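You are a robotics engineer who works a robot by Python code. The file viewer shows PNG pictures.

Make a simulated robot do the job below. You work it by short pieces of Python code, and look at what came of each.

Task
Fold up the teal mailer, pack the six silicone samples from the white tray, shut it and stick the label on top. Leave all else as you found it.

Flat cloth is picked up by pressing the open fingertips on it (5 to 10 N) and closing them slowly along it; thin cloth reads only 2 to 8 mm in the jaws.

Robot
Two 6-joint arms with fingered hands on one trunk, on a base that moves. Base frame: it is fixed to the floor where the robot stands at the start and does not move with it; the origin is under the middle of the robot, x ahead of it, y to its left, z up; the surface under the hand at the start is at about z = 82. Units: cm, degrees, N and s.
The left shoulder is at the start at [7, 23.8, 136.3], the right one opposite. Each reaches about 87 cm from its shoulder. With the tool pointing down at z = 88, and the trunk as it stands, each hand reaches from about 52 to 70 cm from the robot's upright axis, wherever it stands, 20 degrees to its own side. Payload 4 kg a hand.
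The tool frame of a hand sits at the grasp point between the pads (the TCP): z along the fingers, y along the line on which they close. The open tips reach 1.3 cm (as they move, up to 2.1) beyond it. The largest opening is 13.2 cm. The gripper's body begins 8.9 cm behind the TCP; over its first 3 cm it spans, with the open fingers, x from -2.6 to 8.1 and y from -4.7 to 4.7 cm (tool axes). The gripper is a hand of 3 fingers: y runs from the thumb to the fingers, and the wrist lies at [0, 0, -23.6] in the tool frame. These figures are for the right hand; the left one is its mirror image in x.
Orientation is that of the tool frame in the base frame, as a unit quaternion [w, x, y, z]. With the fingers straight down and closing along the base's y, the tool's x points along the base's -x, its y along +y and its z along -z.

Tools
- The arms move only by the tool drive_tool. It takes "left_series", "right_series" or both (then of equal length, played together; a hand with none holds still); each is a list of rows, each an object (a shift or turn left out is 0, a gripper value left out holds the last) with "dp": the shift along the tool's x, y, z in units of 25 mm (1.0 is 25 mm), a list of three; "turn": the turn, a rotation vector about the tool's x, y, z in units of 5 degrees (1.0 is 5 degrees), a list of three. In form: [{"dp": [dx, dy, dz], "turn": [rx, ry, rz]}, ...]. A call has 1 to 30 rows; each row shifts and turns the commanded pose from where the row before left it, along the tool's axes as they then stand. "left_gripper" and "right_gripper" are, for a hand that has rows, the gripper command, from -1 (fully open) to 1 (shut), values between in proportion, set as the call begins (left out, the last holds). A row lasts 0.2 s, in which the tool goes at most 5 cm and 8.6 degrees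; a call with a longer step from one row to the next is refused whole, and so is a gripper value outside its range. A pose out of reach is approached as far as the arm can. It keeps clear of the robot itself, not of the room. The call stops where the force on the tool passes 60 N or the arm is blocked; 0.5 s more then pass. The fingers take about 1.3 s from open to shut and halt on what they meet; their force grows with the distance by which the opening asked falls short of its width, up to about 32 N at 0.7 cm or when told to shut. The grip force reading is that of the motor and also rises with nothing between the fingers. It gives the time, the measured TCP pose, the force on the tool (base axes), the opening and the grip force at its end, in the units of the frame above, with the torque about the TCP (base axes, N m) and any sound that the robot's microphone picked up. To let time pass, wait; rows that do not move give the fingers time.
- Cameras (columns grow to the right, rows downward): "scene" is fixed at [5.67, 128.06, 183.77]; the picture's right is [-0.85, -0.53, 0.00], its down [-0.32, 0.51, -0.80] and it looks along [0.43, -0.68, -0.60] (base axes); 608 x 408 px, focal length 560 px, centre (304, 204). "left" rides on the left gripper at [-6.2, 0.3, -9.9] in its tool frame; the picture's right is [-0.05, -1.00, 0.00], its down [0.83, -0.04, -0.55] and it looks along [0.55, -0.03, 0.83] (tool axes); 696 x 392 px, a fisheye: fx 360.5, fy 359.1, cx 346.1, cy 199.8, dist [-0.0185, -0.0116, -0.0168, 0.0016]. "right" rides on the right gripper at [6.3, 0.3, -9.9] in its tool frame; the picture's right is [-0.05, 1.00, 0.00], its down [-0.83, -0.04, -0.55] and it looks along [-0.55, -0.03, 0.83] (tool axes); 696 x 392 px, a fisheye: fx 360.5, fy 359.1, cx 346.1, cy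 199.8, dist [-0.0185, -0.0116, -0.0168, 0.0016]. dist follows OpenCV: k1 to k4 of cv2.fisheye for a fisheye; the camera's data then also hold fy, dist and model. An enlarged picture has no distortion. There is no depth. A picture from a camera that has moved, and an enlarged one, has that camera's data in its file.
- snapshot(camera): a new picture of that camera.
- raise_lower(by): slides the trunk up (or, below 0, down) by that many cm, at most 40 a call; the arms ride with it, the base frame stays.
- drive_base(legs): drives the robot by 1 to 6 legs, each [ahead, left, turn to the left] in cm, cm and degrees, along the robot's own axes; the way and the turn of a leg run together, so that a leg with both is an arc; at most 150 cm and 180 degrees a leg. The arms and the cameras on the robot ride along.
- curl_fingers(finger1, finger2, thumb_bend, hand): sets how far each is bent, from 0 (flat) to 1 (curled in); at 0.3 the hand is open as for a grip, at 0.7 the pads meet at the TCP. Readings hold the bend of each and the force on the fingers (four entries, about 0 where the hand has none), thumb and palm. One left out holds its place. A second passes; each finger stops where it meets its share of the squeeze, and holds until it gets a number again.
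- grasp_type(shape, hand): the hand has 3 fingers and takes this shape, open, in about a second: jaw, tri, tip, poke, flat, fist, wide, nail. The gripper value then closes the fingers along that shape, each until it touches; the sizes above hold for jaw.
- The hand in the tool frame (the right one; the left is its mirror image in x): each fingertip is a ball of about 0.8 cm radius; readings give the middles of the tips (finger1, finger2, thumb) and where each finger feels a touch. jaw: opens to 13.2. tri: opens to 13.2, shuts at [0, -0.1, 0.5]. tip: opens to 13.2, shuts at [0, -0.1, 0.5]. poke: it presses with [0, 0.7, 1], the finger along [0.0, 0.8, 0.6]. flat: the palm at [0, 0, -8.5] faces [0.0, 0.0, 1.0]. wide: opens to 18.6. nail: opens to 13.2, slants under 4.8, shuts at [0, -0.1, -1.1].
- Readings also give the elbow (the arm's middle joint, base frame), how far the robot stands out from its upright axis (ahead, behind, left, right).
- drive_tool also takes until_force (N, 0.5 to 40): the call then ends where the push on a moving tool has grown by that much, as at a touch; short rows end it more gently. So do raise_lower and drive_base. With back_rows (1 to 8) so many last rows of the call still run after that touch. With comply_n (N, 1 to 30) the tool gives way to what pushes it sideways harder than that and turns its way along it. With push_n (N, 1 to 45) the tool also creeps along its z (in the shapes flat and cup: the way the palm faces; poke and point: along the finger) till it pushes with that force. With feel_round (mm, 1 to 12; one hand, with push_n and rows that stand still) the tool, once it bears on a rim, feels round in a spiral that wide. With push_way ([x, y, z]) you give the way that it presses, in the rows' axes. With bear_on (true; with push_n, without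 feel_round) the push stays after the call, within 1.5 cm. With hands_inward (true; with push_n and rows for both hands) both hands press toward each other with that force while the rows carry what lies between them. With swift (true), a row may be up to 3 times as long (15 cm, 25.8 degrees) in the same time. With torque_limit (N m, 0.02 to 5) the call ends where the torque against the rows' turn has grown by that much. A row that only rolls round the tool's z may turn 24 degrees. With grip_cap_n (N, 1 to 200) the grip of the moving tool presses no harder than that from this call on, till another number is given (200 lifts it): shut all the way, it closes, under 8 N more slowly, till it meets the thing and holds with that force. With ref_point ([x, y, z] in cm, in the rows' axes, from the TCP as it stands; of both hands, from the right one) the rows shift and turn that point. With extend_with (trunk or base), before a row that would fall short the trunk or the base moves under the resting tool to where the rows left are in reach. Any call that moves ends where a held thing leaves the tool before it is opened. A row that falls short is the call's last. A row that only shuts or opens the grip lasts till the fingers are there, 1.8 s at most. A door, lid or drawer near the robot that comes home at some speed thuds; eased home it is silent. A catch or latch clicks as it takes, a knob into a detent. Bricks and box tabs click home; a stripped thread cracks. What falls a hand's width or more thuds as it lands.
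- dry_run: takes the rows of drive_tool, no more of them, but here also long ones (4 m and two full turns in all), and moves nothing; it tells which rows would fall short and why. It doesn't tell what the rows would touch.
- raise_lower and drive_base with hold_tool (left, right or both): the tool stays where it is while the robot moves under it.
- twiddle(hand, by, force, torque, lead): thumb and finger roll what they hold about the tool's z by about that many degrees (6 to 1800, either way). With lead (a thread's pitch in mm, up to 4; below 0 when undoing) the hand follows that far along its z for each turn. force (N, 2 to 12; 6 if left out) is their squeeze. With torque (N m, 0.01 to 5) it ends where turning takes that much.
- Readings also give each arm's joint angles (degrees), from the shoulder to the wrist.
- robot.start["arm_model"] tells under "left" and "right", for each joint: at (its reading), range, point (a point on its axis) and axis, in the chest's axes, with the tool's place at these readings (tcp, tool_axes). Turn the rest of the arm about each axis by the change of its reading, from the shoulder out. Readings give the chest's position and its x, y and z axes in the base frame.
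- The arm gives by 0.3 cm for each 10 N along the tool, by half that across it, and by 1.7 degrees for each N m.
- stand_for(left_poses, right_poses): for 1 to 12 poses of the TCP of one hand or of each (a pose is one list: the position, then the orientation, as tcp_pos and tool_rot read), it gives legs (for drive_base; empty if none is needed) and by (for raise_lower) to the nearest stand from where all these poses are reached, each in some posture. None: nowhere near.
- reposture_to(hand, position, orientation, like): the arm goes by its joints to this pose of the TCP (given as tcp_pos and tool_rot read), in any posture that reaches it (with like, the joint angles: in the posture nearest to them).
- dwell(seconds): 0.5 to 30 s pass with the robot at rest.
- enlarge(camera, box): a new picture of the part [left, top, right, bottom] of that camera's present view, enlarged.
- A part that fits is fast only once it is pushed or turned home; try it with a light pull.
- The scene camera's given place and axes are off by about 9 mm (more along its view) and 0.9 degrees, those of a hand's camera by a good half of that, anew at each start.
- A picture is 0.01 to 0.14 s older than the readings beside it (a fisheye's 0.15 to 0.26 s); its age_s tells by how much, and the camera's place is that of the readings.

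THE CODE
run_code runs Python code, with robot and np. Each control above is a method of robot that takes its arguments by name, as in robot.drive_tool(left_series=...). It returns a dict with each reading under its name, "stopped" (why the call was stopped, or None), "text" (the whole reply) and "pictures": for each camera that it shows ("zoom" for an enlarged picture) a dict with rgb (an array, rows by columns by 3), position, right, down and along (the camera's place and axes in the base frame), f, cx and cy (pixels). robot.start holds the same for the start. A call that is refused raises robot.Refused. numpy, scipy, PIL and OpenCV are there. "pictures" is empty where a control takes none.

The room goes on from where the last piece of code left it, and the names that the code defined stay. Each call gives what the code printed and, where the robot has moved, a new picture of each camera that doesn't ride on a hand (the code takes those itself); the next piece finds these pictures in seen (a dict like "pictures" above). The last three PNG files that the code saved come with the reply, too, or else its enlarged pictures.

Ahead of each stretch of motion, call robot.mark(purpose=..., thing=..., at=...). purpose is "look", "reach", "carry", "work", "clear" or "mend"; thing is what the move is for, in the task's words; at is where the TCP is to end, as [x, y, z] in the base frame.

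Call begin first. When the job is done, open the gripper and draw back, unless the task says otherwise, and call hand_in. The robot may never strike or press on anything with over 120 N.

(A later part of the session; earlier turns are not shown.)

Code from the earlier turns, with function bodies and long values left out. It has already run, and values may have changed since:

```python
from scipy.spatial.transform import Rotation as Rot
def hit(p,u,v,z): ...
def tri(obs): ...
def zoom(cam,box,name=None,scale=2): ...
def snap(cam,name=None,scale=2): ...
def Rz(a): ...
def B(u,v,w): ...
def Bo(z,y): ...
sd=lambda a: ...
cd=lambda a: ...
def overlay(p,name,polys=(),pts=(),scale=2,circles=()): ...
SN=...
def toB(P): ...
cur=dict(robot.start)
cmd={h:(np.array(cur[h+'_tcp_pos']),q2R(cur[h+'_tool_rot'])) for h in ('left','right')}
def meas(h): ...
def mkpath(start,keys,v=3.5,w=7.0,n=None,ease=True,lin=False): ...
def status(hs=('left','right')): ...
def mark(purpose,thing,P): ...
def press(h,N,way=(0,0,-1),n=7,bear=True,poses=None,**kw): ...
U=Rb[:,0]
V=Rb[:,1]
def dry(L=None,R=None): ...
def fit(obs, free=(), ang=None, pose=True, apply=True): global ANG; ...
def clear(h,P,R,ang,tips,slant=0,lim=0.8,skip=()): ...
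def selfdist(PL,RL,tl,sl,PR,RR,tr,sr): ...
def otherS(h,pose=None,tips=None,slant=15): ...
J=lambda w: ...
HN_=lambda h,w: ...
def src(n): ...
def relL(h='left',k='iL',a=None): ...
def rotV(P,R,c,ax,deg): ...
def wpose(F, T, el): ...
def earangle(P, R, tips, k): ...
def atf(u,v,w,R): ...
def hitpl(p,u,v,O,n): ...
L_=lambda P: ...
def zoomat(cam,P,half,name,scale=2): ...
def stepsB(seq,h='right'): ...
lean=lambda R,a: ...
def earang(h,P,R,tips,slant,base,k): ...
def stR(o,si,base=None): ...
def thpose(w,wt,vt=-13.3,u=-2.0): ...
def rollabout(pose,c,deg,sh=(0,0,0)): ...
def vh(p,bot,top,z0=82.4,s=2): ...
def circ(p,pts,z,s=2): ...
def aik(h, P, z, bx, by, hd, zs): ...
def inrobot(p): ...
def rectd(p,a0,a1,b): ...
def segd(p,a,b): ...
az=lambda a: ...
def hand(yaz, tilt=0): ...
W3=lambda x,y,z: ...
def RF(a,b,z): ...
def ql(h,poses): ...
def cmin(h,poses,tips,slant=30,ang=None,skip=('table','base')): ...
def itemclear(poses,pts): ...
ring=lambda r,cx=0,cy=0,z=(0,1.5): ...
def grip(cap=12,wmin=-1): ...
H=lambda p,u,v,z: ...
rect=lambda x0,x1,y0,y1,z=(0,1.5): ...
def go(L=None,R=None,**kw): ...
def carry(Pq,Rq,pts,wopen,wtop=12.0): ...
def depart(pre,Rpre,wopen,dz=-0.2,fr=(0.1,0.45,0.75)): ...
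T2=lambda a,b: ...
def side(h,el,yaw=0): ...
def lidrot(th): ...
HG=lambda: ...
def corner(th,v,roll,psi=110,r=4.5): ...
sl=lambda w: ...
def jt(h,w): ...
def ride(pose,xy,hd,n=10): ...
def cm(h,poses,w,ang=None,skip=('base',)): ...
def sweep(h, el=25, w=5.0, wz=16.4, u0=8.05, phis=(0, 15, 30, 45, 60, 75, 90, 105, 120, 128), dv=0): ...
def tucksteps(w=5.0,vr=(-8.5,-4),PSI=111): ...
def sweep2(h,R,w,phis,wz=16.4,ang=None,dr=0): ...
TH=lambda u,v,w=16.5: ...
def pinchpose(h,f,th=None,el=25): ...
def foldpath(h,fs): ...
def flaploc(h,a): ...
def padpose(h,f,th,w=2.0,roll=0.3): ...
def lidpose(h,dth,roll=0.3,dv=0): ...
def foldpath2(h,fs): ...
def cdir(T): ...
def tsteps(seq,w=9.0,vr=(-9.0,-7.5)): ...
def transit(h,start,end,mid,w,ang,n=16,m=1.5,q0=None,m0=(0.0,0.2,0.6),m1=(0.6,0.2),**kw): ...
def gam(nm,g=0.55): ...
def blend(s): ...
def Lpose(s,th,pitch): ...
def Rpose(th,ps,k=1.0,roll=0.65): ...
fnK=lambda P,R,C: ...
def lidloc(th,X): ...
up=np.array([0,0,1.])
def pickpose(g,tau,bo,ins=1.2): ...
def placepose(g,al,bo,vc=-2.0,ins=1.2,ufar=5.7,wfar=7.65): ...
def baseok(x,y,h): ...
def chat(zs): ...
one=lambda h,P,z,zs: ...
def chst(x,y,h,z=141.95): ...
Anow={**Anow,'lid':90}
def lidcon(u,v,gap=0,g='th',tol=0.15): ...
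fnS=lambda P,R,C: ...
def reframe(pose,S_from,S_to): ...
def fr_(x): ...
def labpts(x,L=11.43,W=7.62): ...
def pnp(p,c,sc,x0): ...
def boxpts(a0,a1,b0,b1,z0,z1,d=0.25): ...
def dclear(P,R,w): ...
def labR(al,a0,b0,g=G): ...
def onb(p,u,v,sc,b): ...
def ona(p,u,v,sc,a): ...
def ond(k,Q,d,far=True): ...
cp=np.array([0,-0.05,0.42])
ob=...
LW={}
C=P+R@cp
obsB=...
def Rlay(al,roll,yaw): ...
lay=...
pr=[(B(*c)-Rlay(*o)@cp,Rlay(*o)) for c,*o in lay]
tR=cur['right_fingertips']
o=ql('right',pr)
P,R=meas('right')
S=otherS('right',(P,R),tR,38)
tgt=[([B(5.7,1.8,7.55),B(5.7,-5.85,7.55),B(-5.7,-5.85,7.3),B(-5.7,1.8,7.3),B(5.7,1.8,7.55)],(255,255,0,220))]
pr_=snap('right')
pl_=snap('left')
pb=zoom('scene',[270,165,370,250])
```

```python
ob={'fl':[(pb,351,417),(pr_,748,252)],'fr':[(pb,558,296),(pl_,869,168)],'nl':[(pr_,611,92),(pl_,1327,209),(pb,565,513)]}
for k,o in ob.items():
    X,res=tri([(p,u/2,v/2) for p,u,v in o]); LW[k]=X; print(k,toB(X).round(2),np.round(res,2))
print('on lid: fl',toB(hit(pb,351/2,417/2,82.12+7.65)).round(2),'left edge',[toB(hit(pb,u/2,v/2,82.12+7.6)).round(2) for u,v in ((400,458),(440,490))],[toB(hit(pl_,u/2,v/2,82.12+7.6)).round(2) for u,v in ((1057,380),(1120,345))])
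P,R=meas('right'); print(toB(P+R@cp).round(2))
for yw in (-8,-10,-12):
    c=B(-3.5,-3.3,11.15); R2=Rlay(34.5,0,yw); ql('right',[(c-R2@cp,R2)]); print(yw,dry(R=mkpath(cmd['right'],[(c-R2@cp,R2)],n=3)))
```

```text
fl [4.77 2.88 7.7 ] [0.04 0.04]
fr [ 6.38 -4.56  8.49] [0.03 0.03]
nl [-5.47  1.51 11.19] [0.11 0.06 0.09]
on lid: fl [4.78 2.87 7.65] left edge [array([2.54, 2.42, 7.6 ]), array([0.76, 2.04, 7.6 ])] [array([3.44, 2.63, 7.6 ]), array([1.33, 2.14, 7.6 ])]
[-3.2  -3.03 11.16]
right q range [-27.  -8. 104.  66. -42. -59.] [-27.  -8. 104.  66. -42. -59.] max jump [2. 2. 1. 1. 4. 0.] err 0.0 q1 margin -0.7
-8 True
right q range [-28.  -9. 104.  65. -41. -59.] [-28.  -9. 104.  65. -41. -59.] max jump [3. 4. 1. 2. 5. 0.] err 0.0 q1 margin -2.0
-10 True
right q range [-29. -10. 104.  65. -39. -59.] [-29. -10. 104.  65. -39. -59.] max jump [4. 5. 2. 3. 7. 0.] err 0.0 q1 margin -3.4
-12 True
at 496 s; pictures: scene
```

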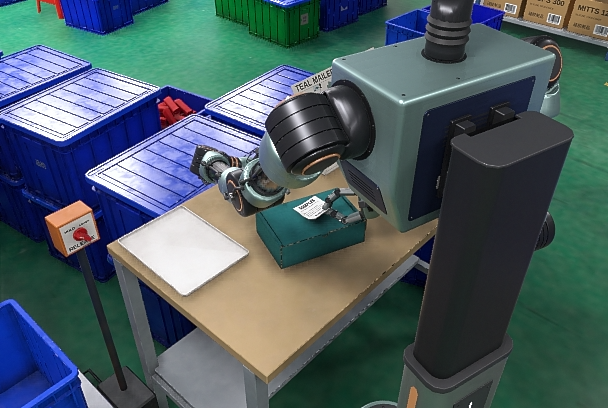

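```python
for yw,rl,v in ((-14,0,-2.7),(-16,0,-2.5),(-14,3,-2.7),(-12,5,-2.8),(-18,0,-2.5)):
    c=B(-3.4,v,11.15); R2=Rlay(34.5,rl,yw); o=ql('right',[(c-R2@cp,R2)]); print(yw,rl,v,dry(R=mkpath(cmd['right'],[(c-R2@cp,R2)],n=4)),clear('right',c-R2@cp,R2,Anow,tR,38,2.0))
```

```text
right q range [-29. -13. 104.  63. -38. -60.] [-29. -13. 104.  63. -38. -60.] max jump [4. 7. 1. 4. 8. 1.] err 0.01 q1 margin -6.0
-14 0 -2.7 True {'F': ('thm', 1.31), 'lid': ('thm', 1.33), 'tuck': ('thm', 1.43)}
right q range [-30. -15. 104.  63. -36. -61.] [-30. -15. 104.  63. -36. -61.] max jump [ 5.  9.  2.  5. 10.  1.] err 0.0 q1 margin -7.8
right hand would fall short: row 3 (row 3: the arm would meet the robot's body; short by 0.2 cm and 4.0 degrees; no clear posture reaches the last pose from here; it does with the base 7.1 cm ahead and 7.1 to the left; it does with the tool turned by [4.0, 5.0, 13.0] degrees about the base axes; with extend_with the robot looks for a place from which the rows are in reach)
-16 0 -2.5 False {'F': ('thm', 1.3), 'lid': ('thm', 1.33), 'tuck': ('thm', 1.43)}
right q range [-30. -13. 103.  69. -36. -63.] [-30. -13. 103.  69. -36. -63.] max jump [ 4.  8.  0.  1. 10.  4.] err 0.0 q1 margin -6.0
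-14 3 -2.7 True {'F': ('thm', 1.18), 'lid': ('thm', 1.2), 'tuck': ('thm', 1.3)}
right q range [-29. -12. 102.  73. -36. -65.] [-29. -12. 102.  73. -36. -65.] max jump [4. 6. 1. 5. 9. 6.] err 0.0 q1 margin -4.5
-12 5 -2.8 True {'F': ('thm', 1.1), 'lid': ('thm', 1.12), 'tuck': ('thm', 1.22)}
right q range [-31. -16. 104.  62. -34. -61.] [-31. -16. 104.  62. -34. -61.] max jump [ 6. 11.  2.  5. 12.  2.] err 0.0 q1 margin -9.3
right hand would fall short: row 3 (row 3: the arm would meet the robot's body; short by 0.2 cm and 5.0 degrees; no clear posture reaches the last pose from here; it does with the base 7.1 cm ahead and 7.1 to the left; it does with the tool turned by [5.0, 5.0, 13.0] degrees about the base axes; with extend_with the robot looks for a place from which the rows are in reach)
-18 0 -2.5 False {'F': ('thm', 1.3), 'lid': ('thm', 1.34), 'tuck': ('thm', 1.43)}
at 496 s; pictures: scene
```

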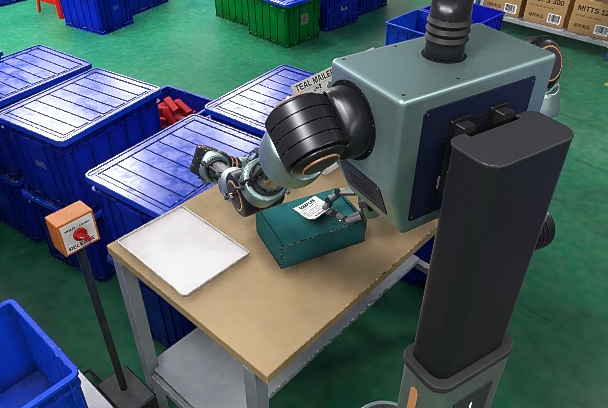

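```python
c=B(-3.5,-2.85,11.25); R2=Rlay(34.5,6,-12); pr=mkpath(cmd['right'],[(c-R2@cp,R2)],n=4); ql('right',pr); assert dry(R=pr)
mark('carry','label',pr[-1][0])
r=go(R=pr)
pr_=snap('right'); pr_=snap('right'); overlay(pr_,'r.png',tgt); pl_=snap('left'); overlay(pl_,'l.png',tgt); pb=zoom('scene',[270,165,370,250]); overlay(pb,'s.png',tgt)
```

```text
right q range [-30. -12. 102.  68. -44. -66.] [-26.  -7. 102.  74. -36. -60.] max jump [2. 2. 0. 3. 4. 3.] err 0.0 q1 margin -4.6
t 497.7 stopped: None
right B [-3.56 -3.08 11.49] err [0.21 0.05 0.07] 2.09 F [-0.85 -0.73  0.3 ] w 0.0 ff [3.9, 4.0, 0.0, 0.1, 8.9, 0.0] q [-29.1 -10.4 102.2  72.9 -37.7 -64.6]
   | right_touch: [[1.0, -0.09, 0.14], [-0.9, -0.2, 0.57], [0.0, -0.12, 0.53]] | right joints allow a turn about the tool's z of: [230.0, -100.0] | the right upper arm leant on something, up to 7 N
at 498 s; pictures: scene, r.png, l.png, s.png
```

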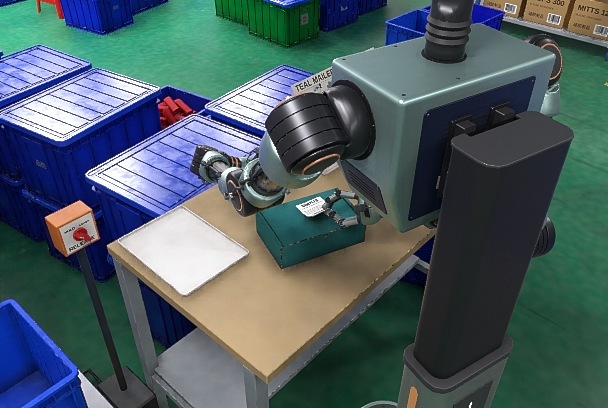

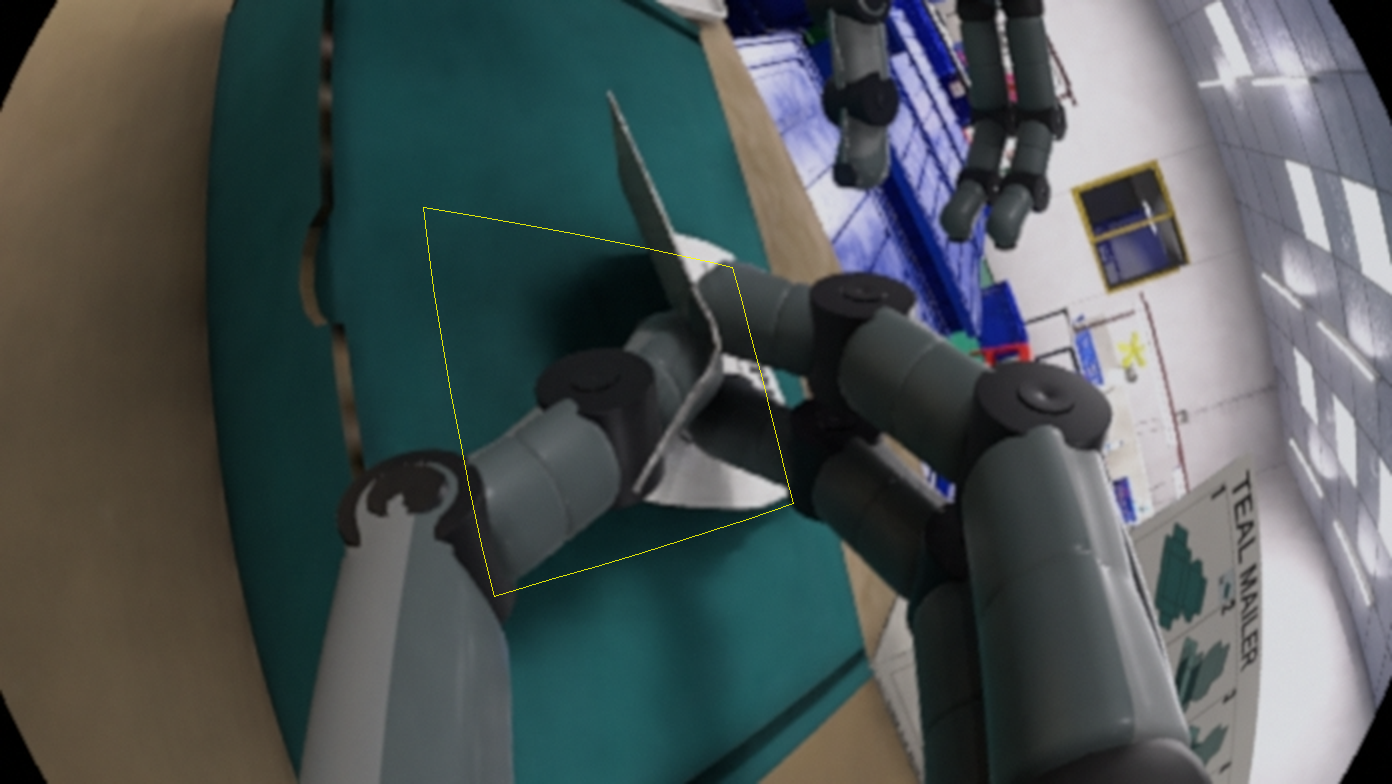

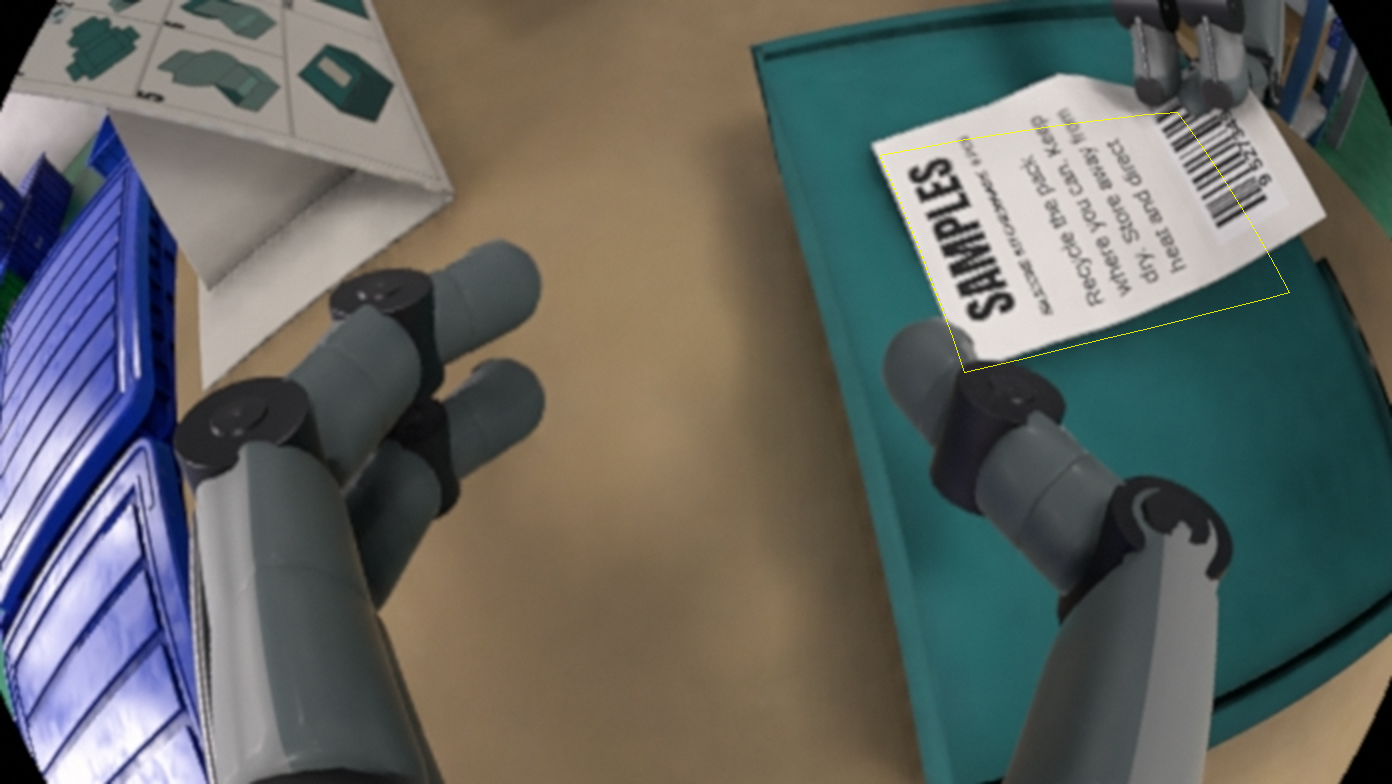

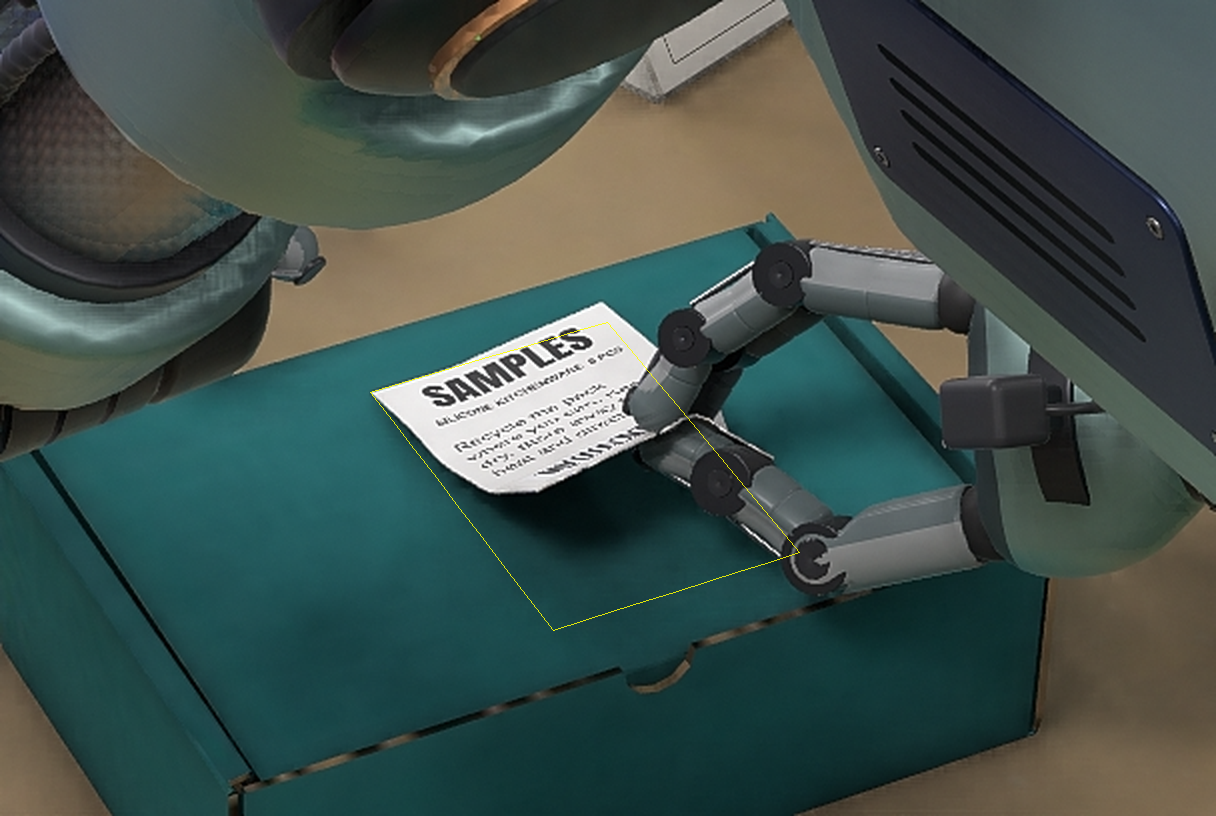

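```python
X,res=tri([(pb,601/2,302/2),(pl_,871/2,145/2)]); print('fr',toB(X).round(2),'fl',toB(hit(pb,371/2,393/2,82.12+7.7)).round(2))
P,R=meas('right'); c=P+R@cp; R2=Rz(1.3)@R; Rrel=(c-R2@cp-0.1*V-0.08*U-[0,0,0.05],R2)
def Lor(tilt,yw=0.42,yaw=0):
    z=Rz(yaw)@np.array([0,-cd(tilt),-sd(tilt)]); e1=Rz(yaw)@np.array([1.,0,0]); e2=np.cross(e1,z); e2*=np.sign(e2[2]); s=yw/e2[2]
    return Bo(z,e1*np.sqrt(1-s*s)+e2*s)
Rl=Lor(27,0.42); thL=np.array(cur['left_fingertips'][2])
def Lat(u,v,w,R=None): R=Rl if R is None else R; return B(u,v,w)-R@thL,R
pl=mkpath(cmd['left'],[Lat(5.2,1.4,10.2),Lat(4.6,0.6,8.95)],v=1.6,w=4)
ql('left',pl+[Lat(4.6,-4.8,8.6)]); print(clear('left',*Lat(4.6,-4.8,8.65),Anow,cur['left_fingertips'],sl(6),1.5),selfdist(*Lat(4.6,-4.8,8.65),jt('left',6),sl(6),*Rrel,tR,38)); ql('right',[Rrel])
assert dry(L=pl,R=[Rrel])
mark('reach','label',pl[-1][0])
r=go(L=pl,R=[Rrel])
pl_=snap('left'); pl_=snap('left'); overlay(pl_,'l.png',tgt); pb=zoom('scene',[270,165,370,250]); overlay(pb,'s.png',tgt)
```

```text
fr [ 5.97 -5.76  8.16] fl [5.48 1.9  7.7 ]
left q range [ 33. -10.  33.  57. -85. -46.] [ 37.  -3.  40.  59. -77. -35.] max jump [2. 5. 5. 3. 5. 5.] err 0.01 q1 margin 1.0
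{'lid': ('thtip', -0.04)} (4.72, 'thm', 'f2tip')
right q range [-28. -10. 102.  72. -39. -64.] [-28. -10. 102.  72. -39. -64.] max jump [1. 1. 0. 0. 1. 1.] err 0.0 q1 margin -2.6
t 499.1 stopped: None
left B [ 7.97  0.14 10.79] err [-0.03  0.02  0.02] 0.23 F [-0.34  0.38  0.3 ] w 5.96 ff [0.0, 0.0, 0.0, 0.1, 0.1, 0.0] q [ 31.6  -5.4  39.9  59.2 -82.6 -45. ]
right B [-3.44 -3.2  11.43] err [ 0.19 -0.02 -0.01] 1.67 F [-0.33 -0.42 -0.4 ] w 0.0 ff [3.9, 4.1, 0.1, 0.0, 8.9, 0.0] q [-27.8  -8.6 102.   72.1 -40.  -63. ]
   | right_touch: [[0.98, -0.13, 0.1], [-0.97, -0.19, 0.63], [0.04, -0.12, 0.45]] | left joints allow a turn about the tool's z of: [120.0, -210.0] | right joints allow a turn about the tool's z of: [230.0, -110.0] | the right upper arm leant on something, up to 14 N
at 499 s; pictures: scene, l.png, s.png
```

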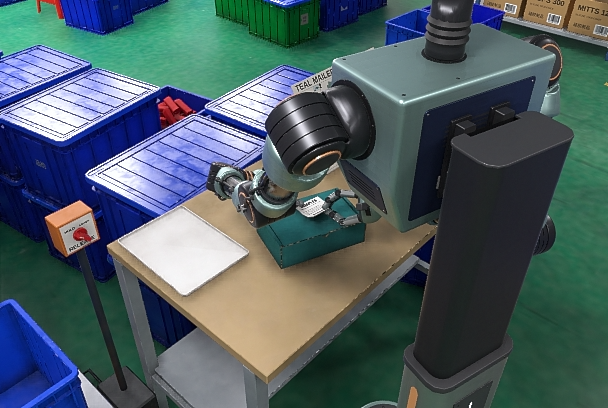

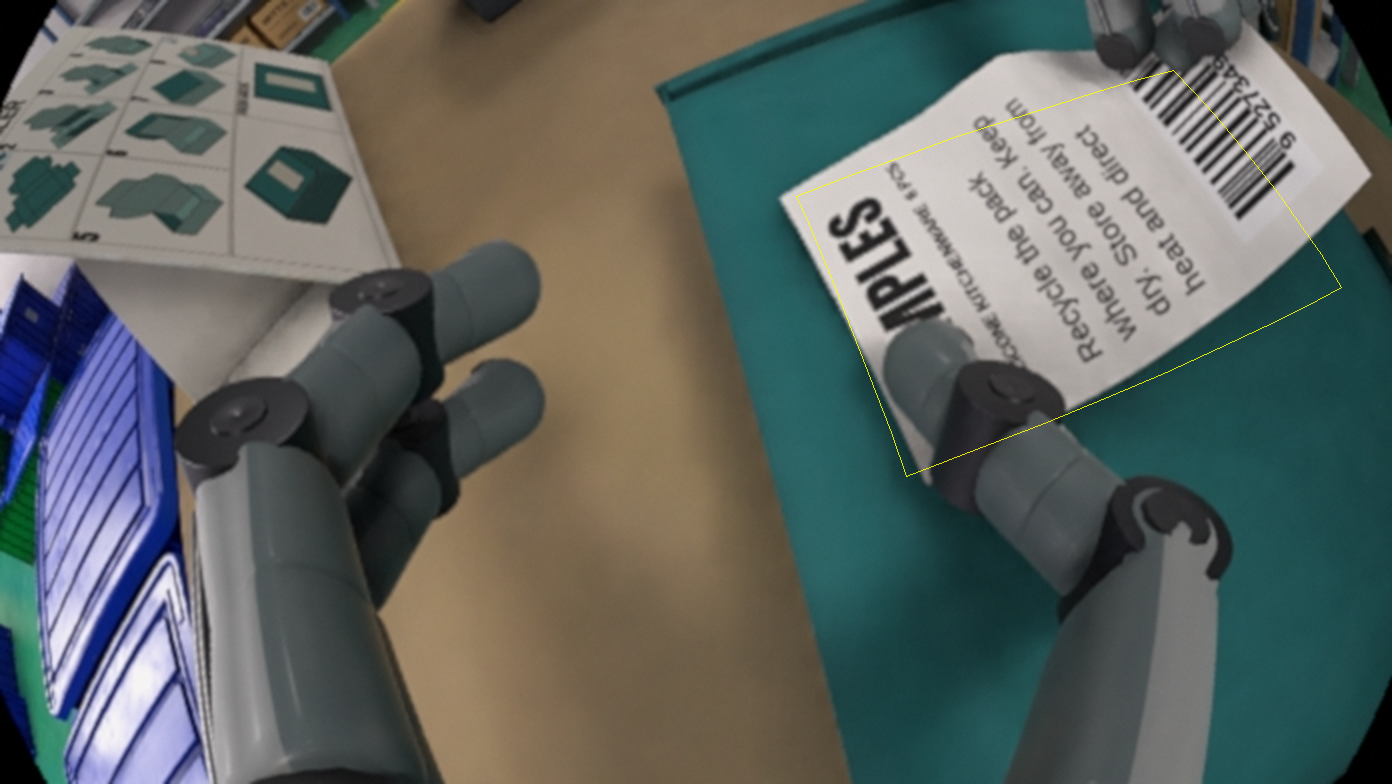

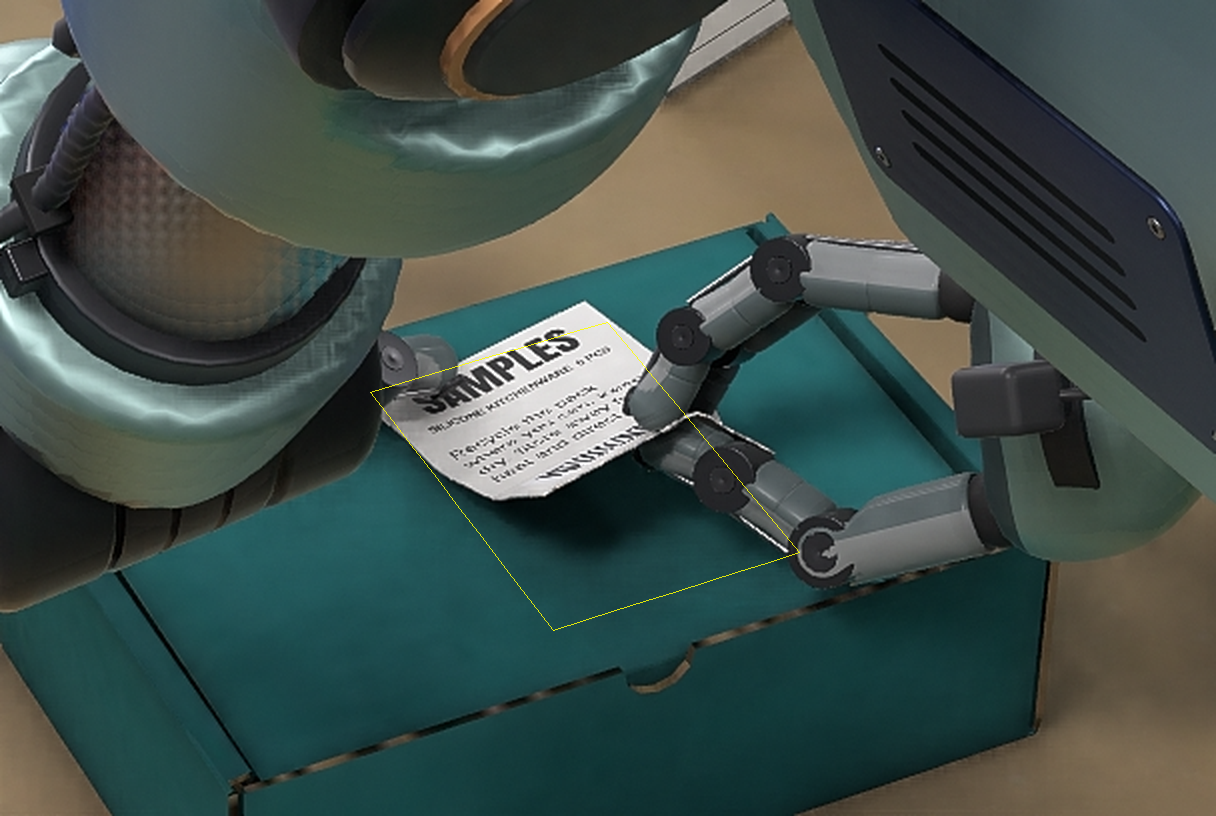

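```python
cmd['right']=meas('right'); P,R=cmd['right']; c=P+R@cp
axr=U*cd(34)-up*sd(34); R2=Rz(-0.8)@Rot.from_rotvec(np.radians(8)*axr).as_matrix()@R; c2=c+0.2*up+0.1*V
pr=mkpath((P,R),[(c2-R2@cp,R2)],n=3); o=ql('right',pr); print(o[:,1].round(1),clear('right',*pr[-1],Anow,tR,38,2.0))
if o[:,1].min()>-9.0 and dry(R=pr):
    mark('carry','label',pr[-1][0])
    r=go(R=pr)
    pl_=snap('left'); pl_=snap('left'); overlay(pl_,'l.png',tgt); pb=zoom('scene',[270,165,370,250]); overlay(pb,'s.png',tgt)
```

```text
right q range [-28. -10.  99.  74. -39. -69.] [-28.  -9. 101.  83. -37. -64.] max jump [1. 1. 2. 7. 2. 4.] err 0.0 q1 margin -3.2
[ -9.   -9.9 -10.2] {'F': ('thPIP', 1.14), 'lid': ('thPIP', 1.22), 'tuck': ('thPIP', 1.29)}
at 499 s; pictures: none, as the robot has not moved
```

```python
X,res=tri([(pb,585/2,301/2),(pl_,779/2,198/2)]); print('fr',toB(X).round(2),np.round(res,2))
print('fl',toB(hit(pl_,929/2,485/2,82.12+7.7)).round(2),'left edge',[toB(hit(pl_,u/2,v/2,82.12+7.7)).round(2) for u,v in ((1065,411),(1120,378))],[toB(hit(pb,u/2,v/2,82.12+7.7)).round(2) for u,v in ((385,421),(420,457))])
P,R=meas('right'); c=P+R@cp; print(toB(c).round(2))
for yw,dv,du in ((-3,-0.7,-0.1),(-4,-0.8,0),(-4,-1.0,0),(-5,-1.2,0)):
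    R2=Rz(yw)@R; c2=c+dv*V+du*U; print(yw,dv,ql('right',[(c2-R2@cp,R2)])[0,1].round(1))
```

```text
fr [ 6.09 -5.29  8.27] [0.02 0.02]
fl [5.36 2.17 7.7 ] left edge [array([2.41, 1.8 , 7.7 ]), array([1.08, 1.62, 7.7 ])] [array([4.14, 2.11, 7.7 ]), array([2.23, 1.95, 7.7 ])]
[-3.19 -2.91 11.26]
right q range [-29.  -9. 102.  72. -37. -63.] [-29.  -9. 102.  72. -37. -63.] max jump [1. 1. 0. 0. 3. 0.] err 0.0 q1 margin -2.4
-3 -0.7 -9.4
right q range [-29. -10. 103.  72. -37. -63.] [-29. -10. 103.  72. -37. -63.] max jump [1. 1. 1. 0. 3. 0.] err 0.0 q1 margin -2.8
-4 -0.8 -9.8
right q range [-29.  -9. 103.  72. -36. -63.] [-29.  -9. 103.  72. -36. -63.] max jump [1. 1. 1. 0. 4. 0.] err 0.0 q1 margin -2.4
-4 -1.0 -9.4
right q range [-29. -10. 103.  72. -36. -63.] [-29. -10. 103.  72. -36. -63.] max jump [2. 1. 1. 0. 4. 0.] err 0.0 q1 margin -2.7
-5 -1.2 -9.7
at 499 s; pictures: none, as the robot has not moved
```

```python
R2=Rz(-3.6)@R; c2=c-0.85*V-0.1*U; pr=mkpath(cmd['right'],[(c2-R2@cp,R2)],n=3); assert dry(R=pr)
mark('carry','label',pr[-1][0])
r=go(R=pr)
pl_=snap('left'); pl_=snap('left'); overlay(pl_,'l.png',tgt); pb=zoom('scene',[270,165,370,250]); overlay(pb,'s.png',tgt)
```

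```text
t 500.1 stopped: None
right B [-3.59 -4.01 11.41] err [-0.03  0.03 -0.02] 0.24 F [1.17 0.57 0.  ] w 0.0 ff [3.9, 4.0, 0.0, 0.0, 8.9, 0.0] q [-29.7  -9.3 103.2  72.5 -36.9 -62.9]
   | right_touch: [[0.98, -0.04, 0.11], [-0.92, -0.18, 0.66], [-0.01, -0.09, 0.49]] | right joints allow a turn about the tool's z of: [230.0, -110.0]
at 500 s; pictures: scene, l.png, s.png
```

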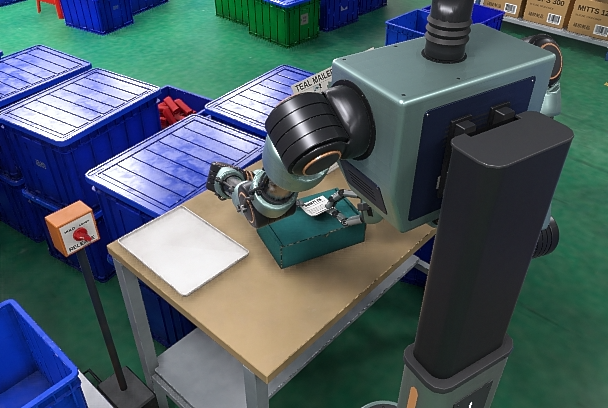

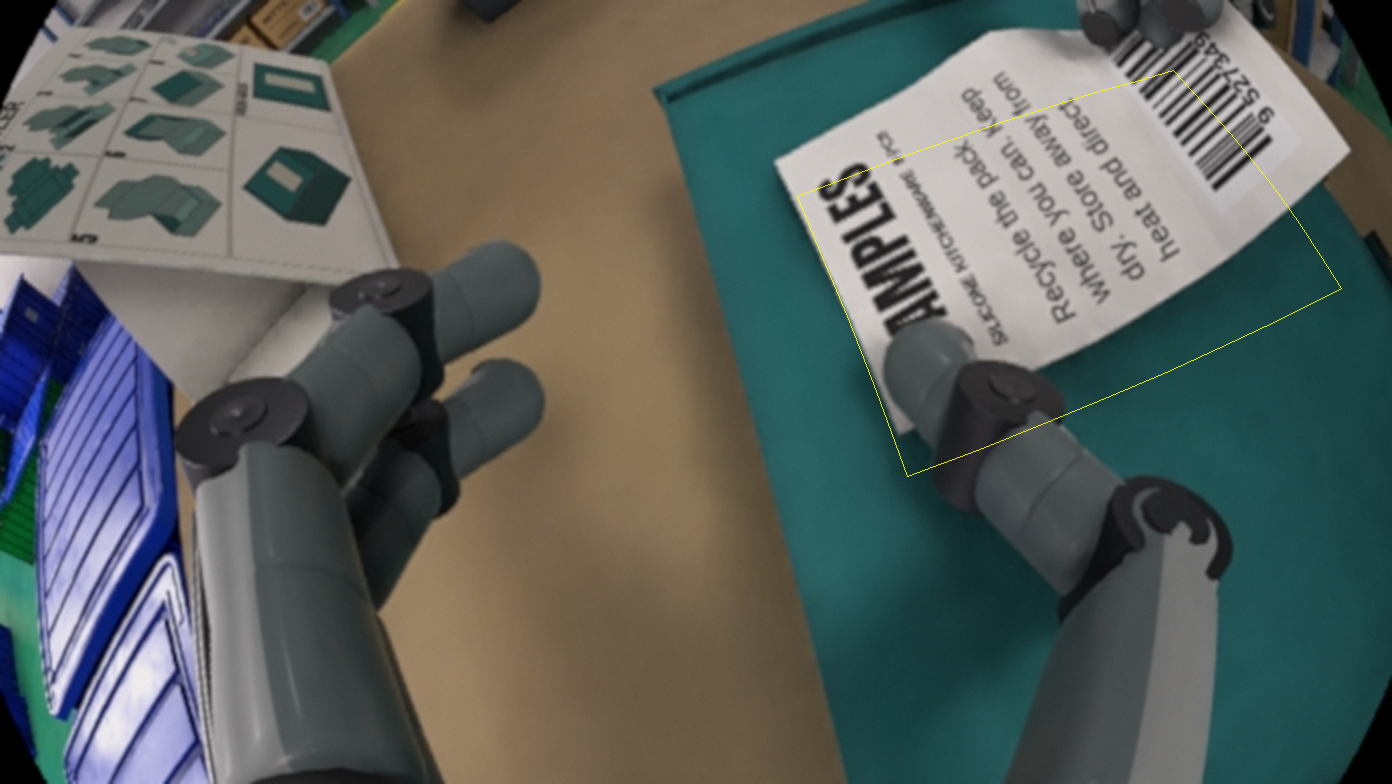

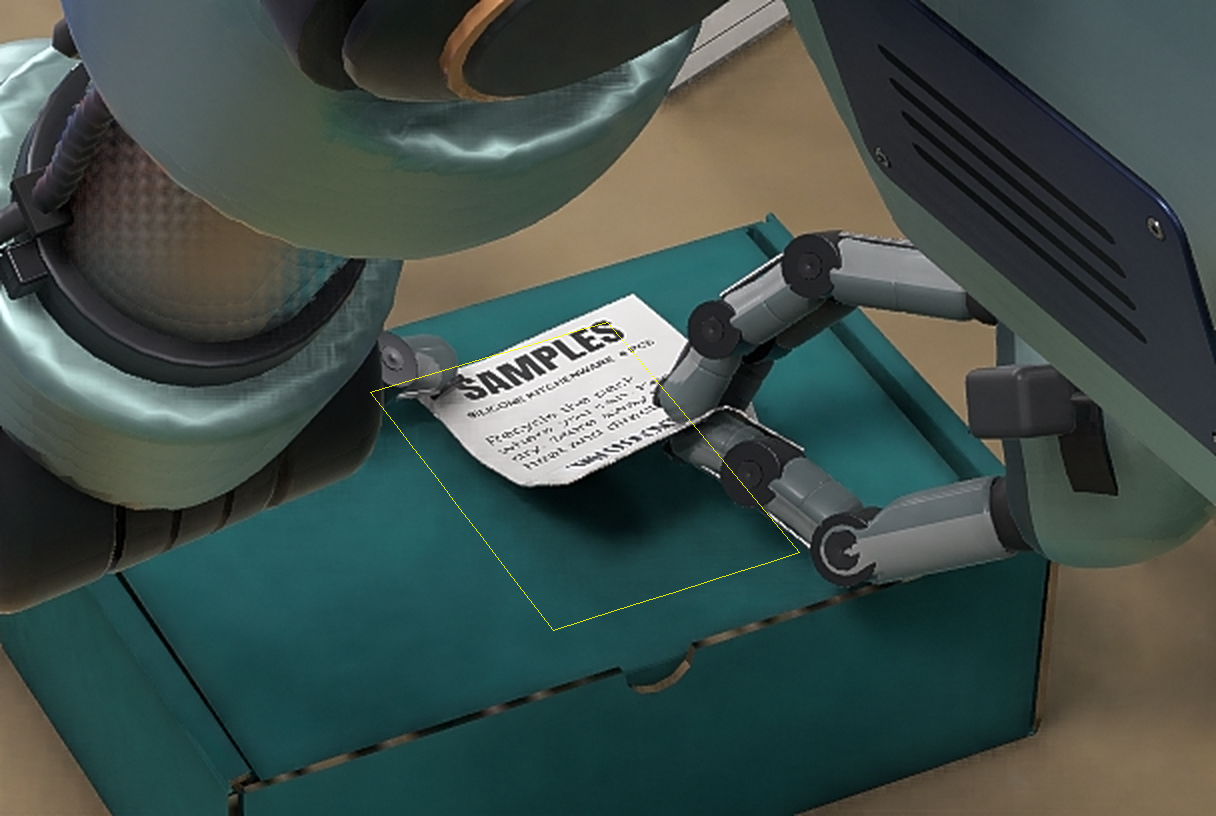

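```python
X,res=tri([(pb,633/2,294/2),(pl_,774/2,161/2)]); print('fr',toB(X).round(2),'fl',toB(hit(pl_,897/2,434/2,82.12+7.7)).round(2))
P,R=cmd['left']; w0=toB(P+R@thL)[2]
vs=[0.1,-0.15,-0.15,-0.15,-0.7,-1.5,-2.3,-3.1,-3.9,-4.7,-5.2,-5.3]
pl=[Lat(4.55,v,w0,Lor(np.interp(-v,[0.2,5.3],[27,22]),0.42)) for v in vs]
o=ql('left',[(P-[0,0,0.35],R) for P,R in pl]); print(o[:,1].round(1),clear('left',pl[-1][0]-[0,0,0.35],pl[-1][1],Anow,cur['left_fingertips'],sl(6),2.0))
S=otherS('left',(pl[-1][0]-[0,0,0.35],pl[-1][1]),cur['left_fingertips'],sl(6)); d=np.array([toB(s[:3])[2]-s[3] for s in S]); print([(SN[i],round(d[i],2)) for i in np.argsort(d)[:7]])
assert dry(L=pl)
mark('work','label',pl[-1][0])
r=press('left',7,poses=pl,bear=True); status(['right'])
pl_=snap('left'); pl_=snap('left'); overlay(pl_,'l.png',tgt); pb=zoom('scene',[270,165,370,250]); overlay(pb,'s.png',tgt); pr_=snap('right','r.png')
```

```text
fr [ 5.87 -6.73  8.16] fl [5.61 0.98 7.7 ]
left q range [ 34.  -9.  14.  59. -81. -56.] [ 43.  -6.  36.  66. -74. -47.] max jump [2. 1. 4. 1. 1. 2.] err 0.01 q1 margin 3.1
[-5.8 -6.1 -6.1 -6.1 -6.5 -7.  -7.5 -8.1 -8.6 -9.1 -9.4 -9.4] {'lid': ('thtip', -0.09)}
[('thtip', np.float64(7.8)), ('thd', np.float64(7.85)), ('thd', np.float64(7.91)), ('thDIP', np.float64(7.96)), ('thm', np.float64(8.21)), ('thm', np.float64(8.46)), ('thPIP', np.float64(8.71))]
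t 503.0 stopped: None
left B [ 8.03 -5.39 10.43] err [ 0.04  0.21 -0.31] 0.51 F [-1.05  2.98  6.2 ] w 6.07 ff [0.1, 0.0, 0.0, 0.0, 6.6, 0.1] q [ 39.5  -9.4  20.5  64.2 -75.6 -52.7]
   | left_still pressing with: 7 | left_touch: [-, -, [0.49, -4.49, 1.45]] | right_touch: [[1.01, -0.03, 0.23], [-0.93, -0.34, 0.57], [-0.11, -0.06, 0.44]] | left joints allow a turn about the tool's z of: [120.0, -230.0]
t 503.0 stopped: None
right B [-3.62 -4.06 11.44] err [-0.06 -0.03  0.01] 0.23 F [-0.02 -0.36 -0.5 ] w 0.0 ff [4.3, 4.9, 0.1, 0.0, 9.3, 0.1] q [-29.6  -9.4 103.   72.6 -36.8 -63.1]
   | left_still pressing with: 7 | left_touch: [-, -, [0.49, -4.49, 1.45]] | right_touch: [[1.01, -0.03, 0.23], [-0.93, -0.34, 0.57], [-0.11, -0.06, 0.44]] | left joints allow a turn about the tool's z of: [120.0, -230.0]
at 503 s; pictures: scene, l.png, s.png, r.png
```

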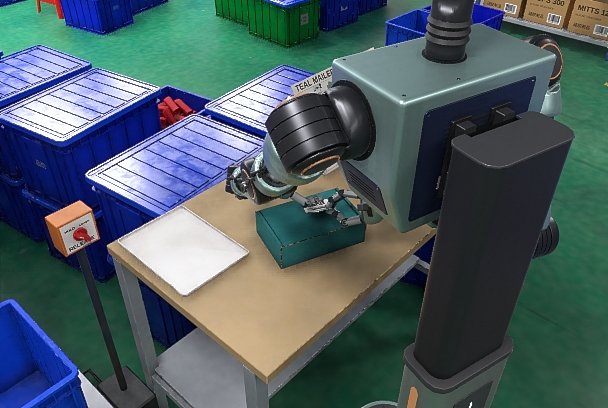

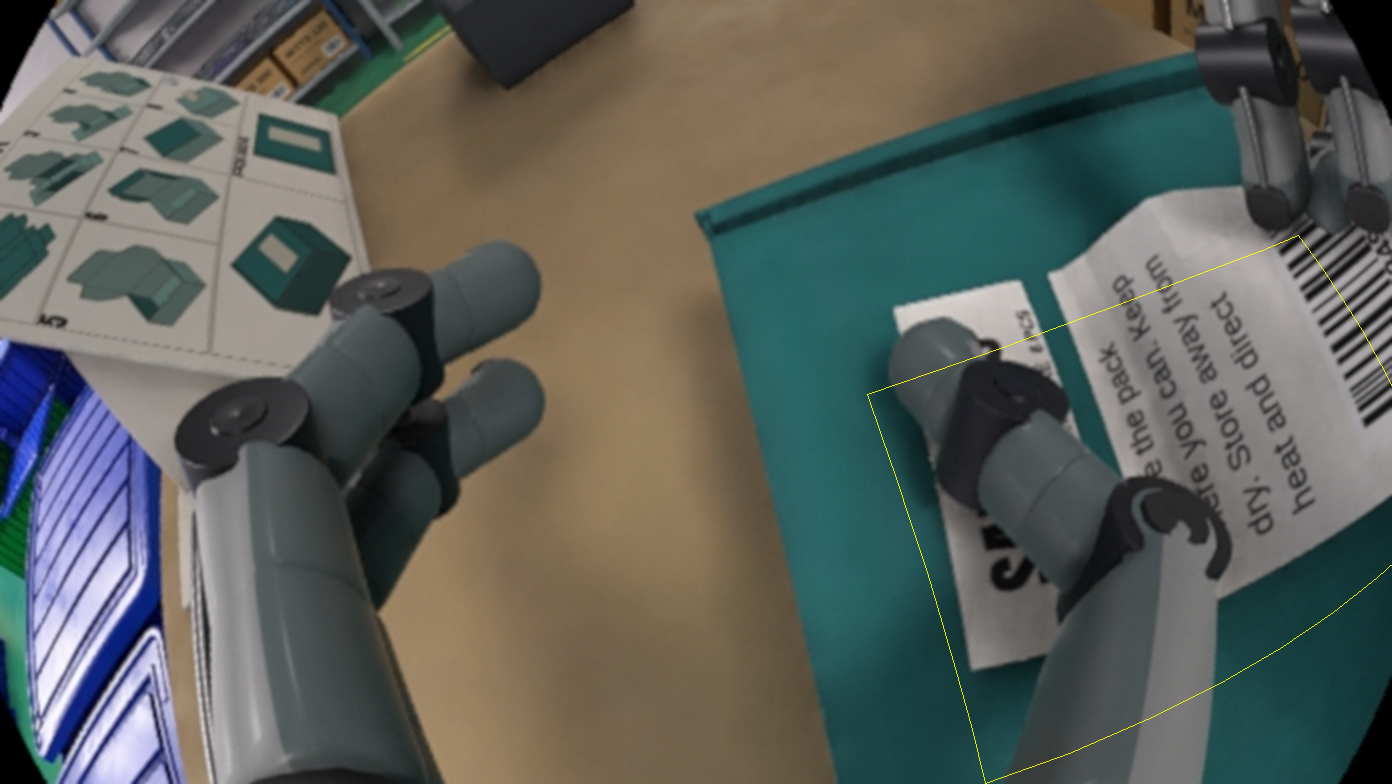

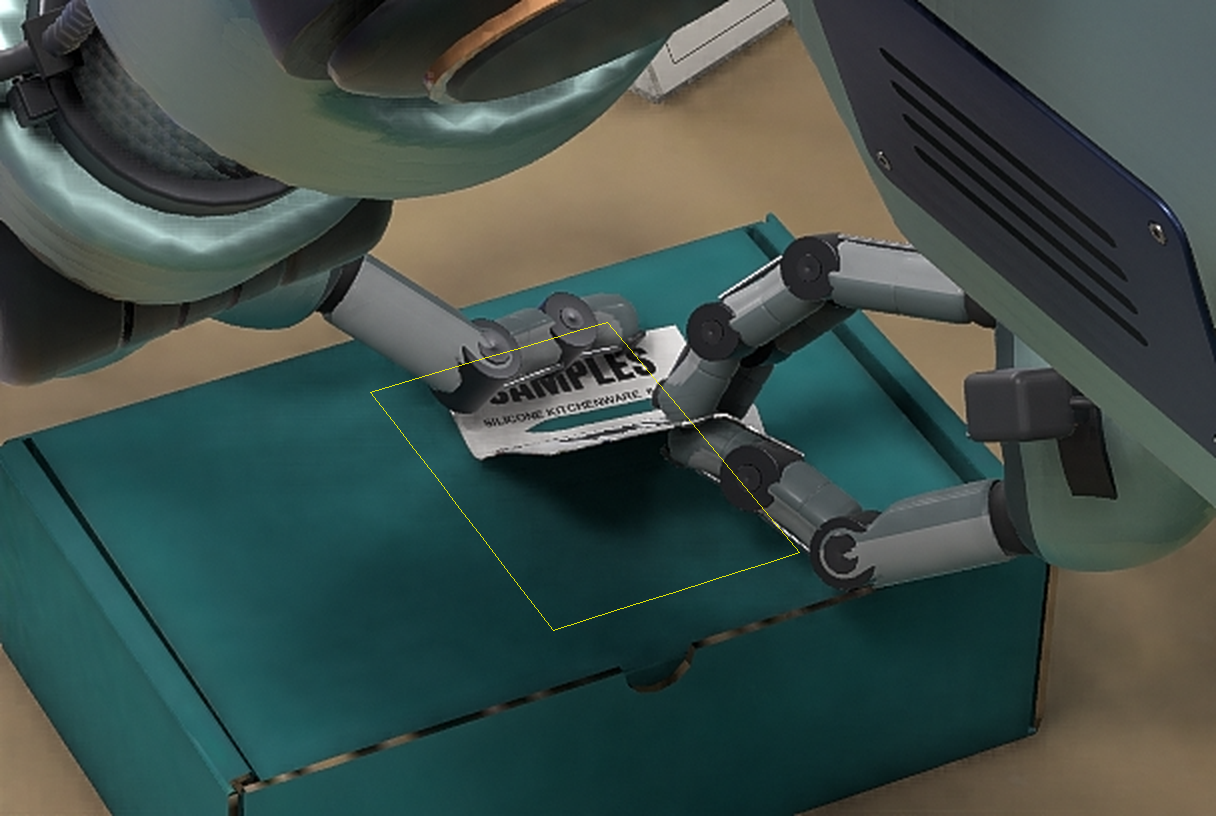

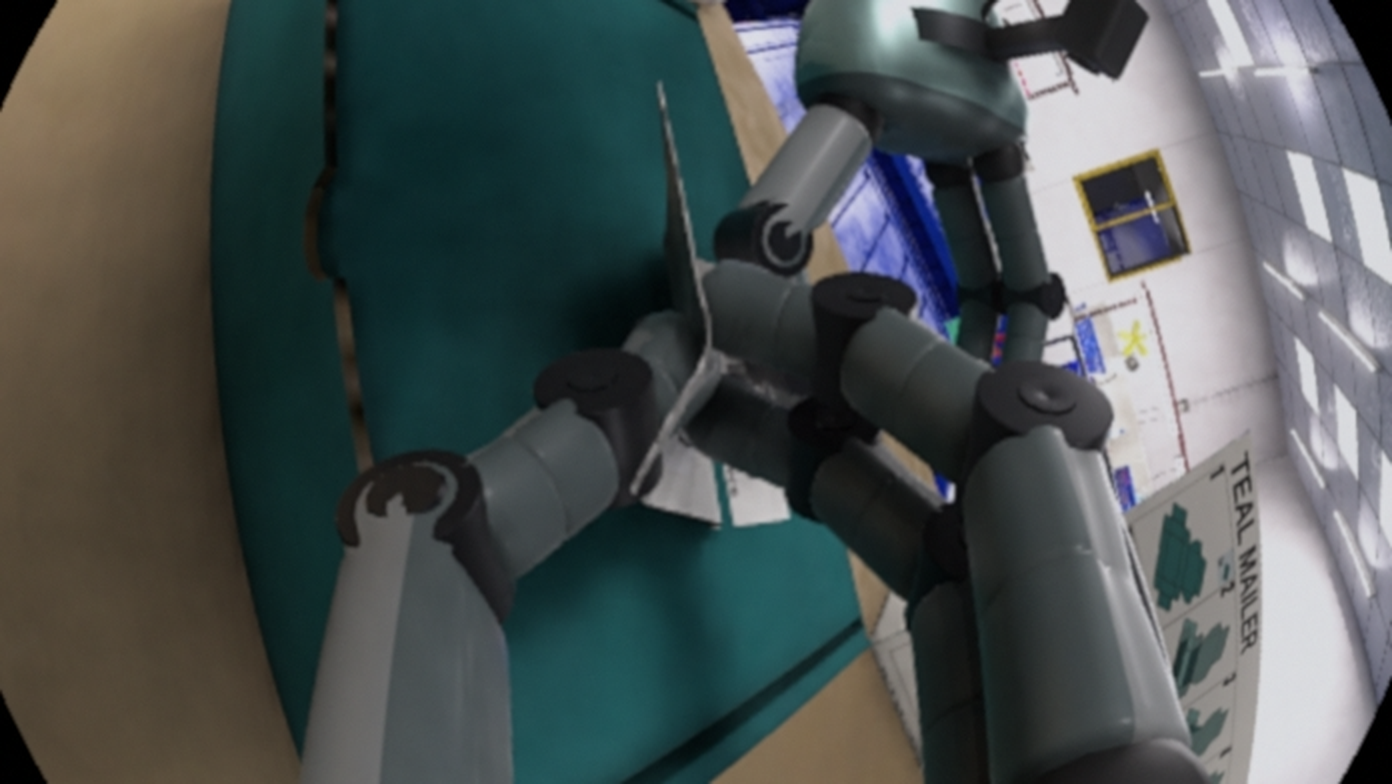

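```python
z1=zoom('left',[470,90,640,260],'a.png',1.5); gam('a.png')
z2=zoom('scene',[300,185,336,212],'b.png',2)
z3=zoom('right',[315,205,410,280],'c.png',1.4); gam('c.png')
for nm,p,u,v in (('fr',pl_,893,306),('fl',pl_,972,670),('gap far side',pl_,1021,281),('gap near side',pl_,1048,272)): print(nm,toB(hit(p,u/2,v/2,82.12+7.68)).round(2))
P,R=meas('left'); print(toB(P+R@np.array(cur['left_fingertips'][2])).round(2),toB(P+R@np.array(cur['left_touch'][2])).round(2))
```

```text
fr [ 4.54 -7.61  7.68]
fl [ 5.45 -0.11  7.68]
gap far side [ 1.8  -7.08  7.68]
gap near side [ 1.16 -7.06  7.68]
[ 4.4  -5.13  8.58] [ 4.22 -5.82  7.63]
at 503 s; pictures: a.png, b.png, c.png
```

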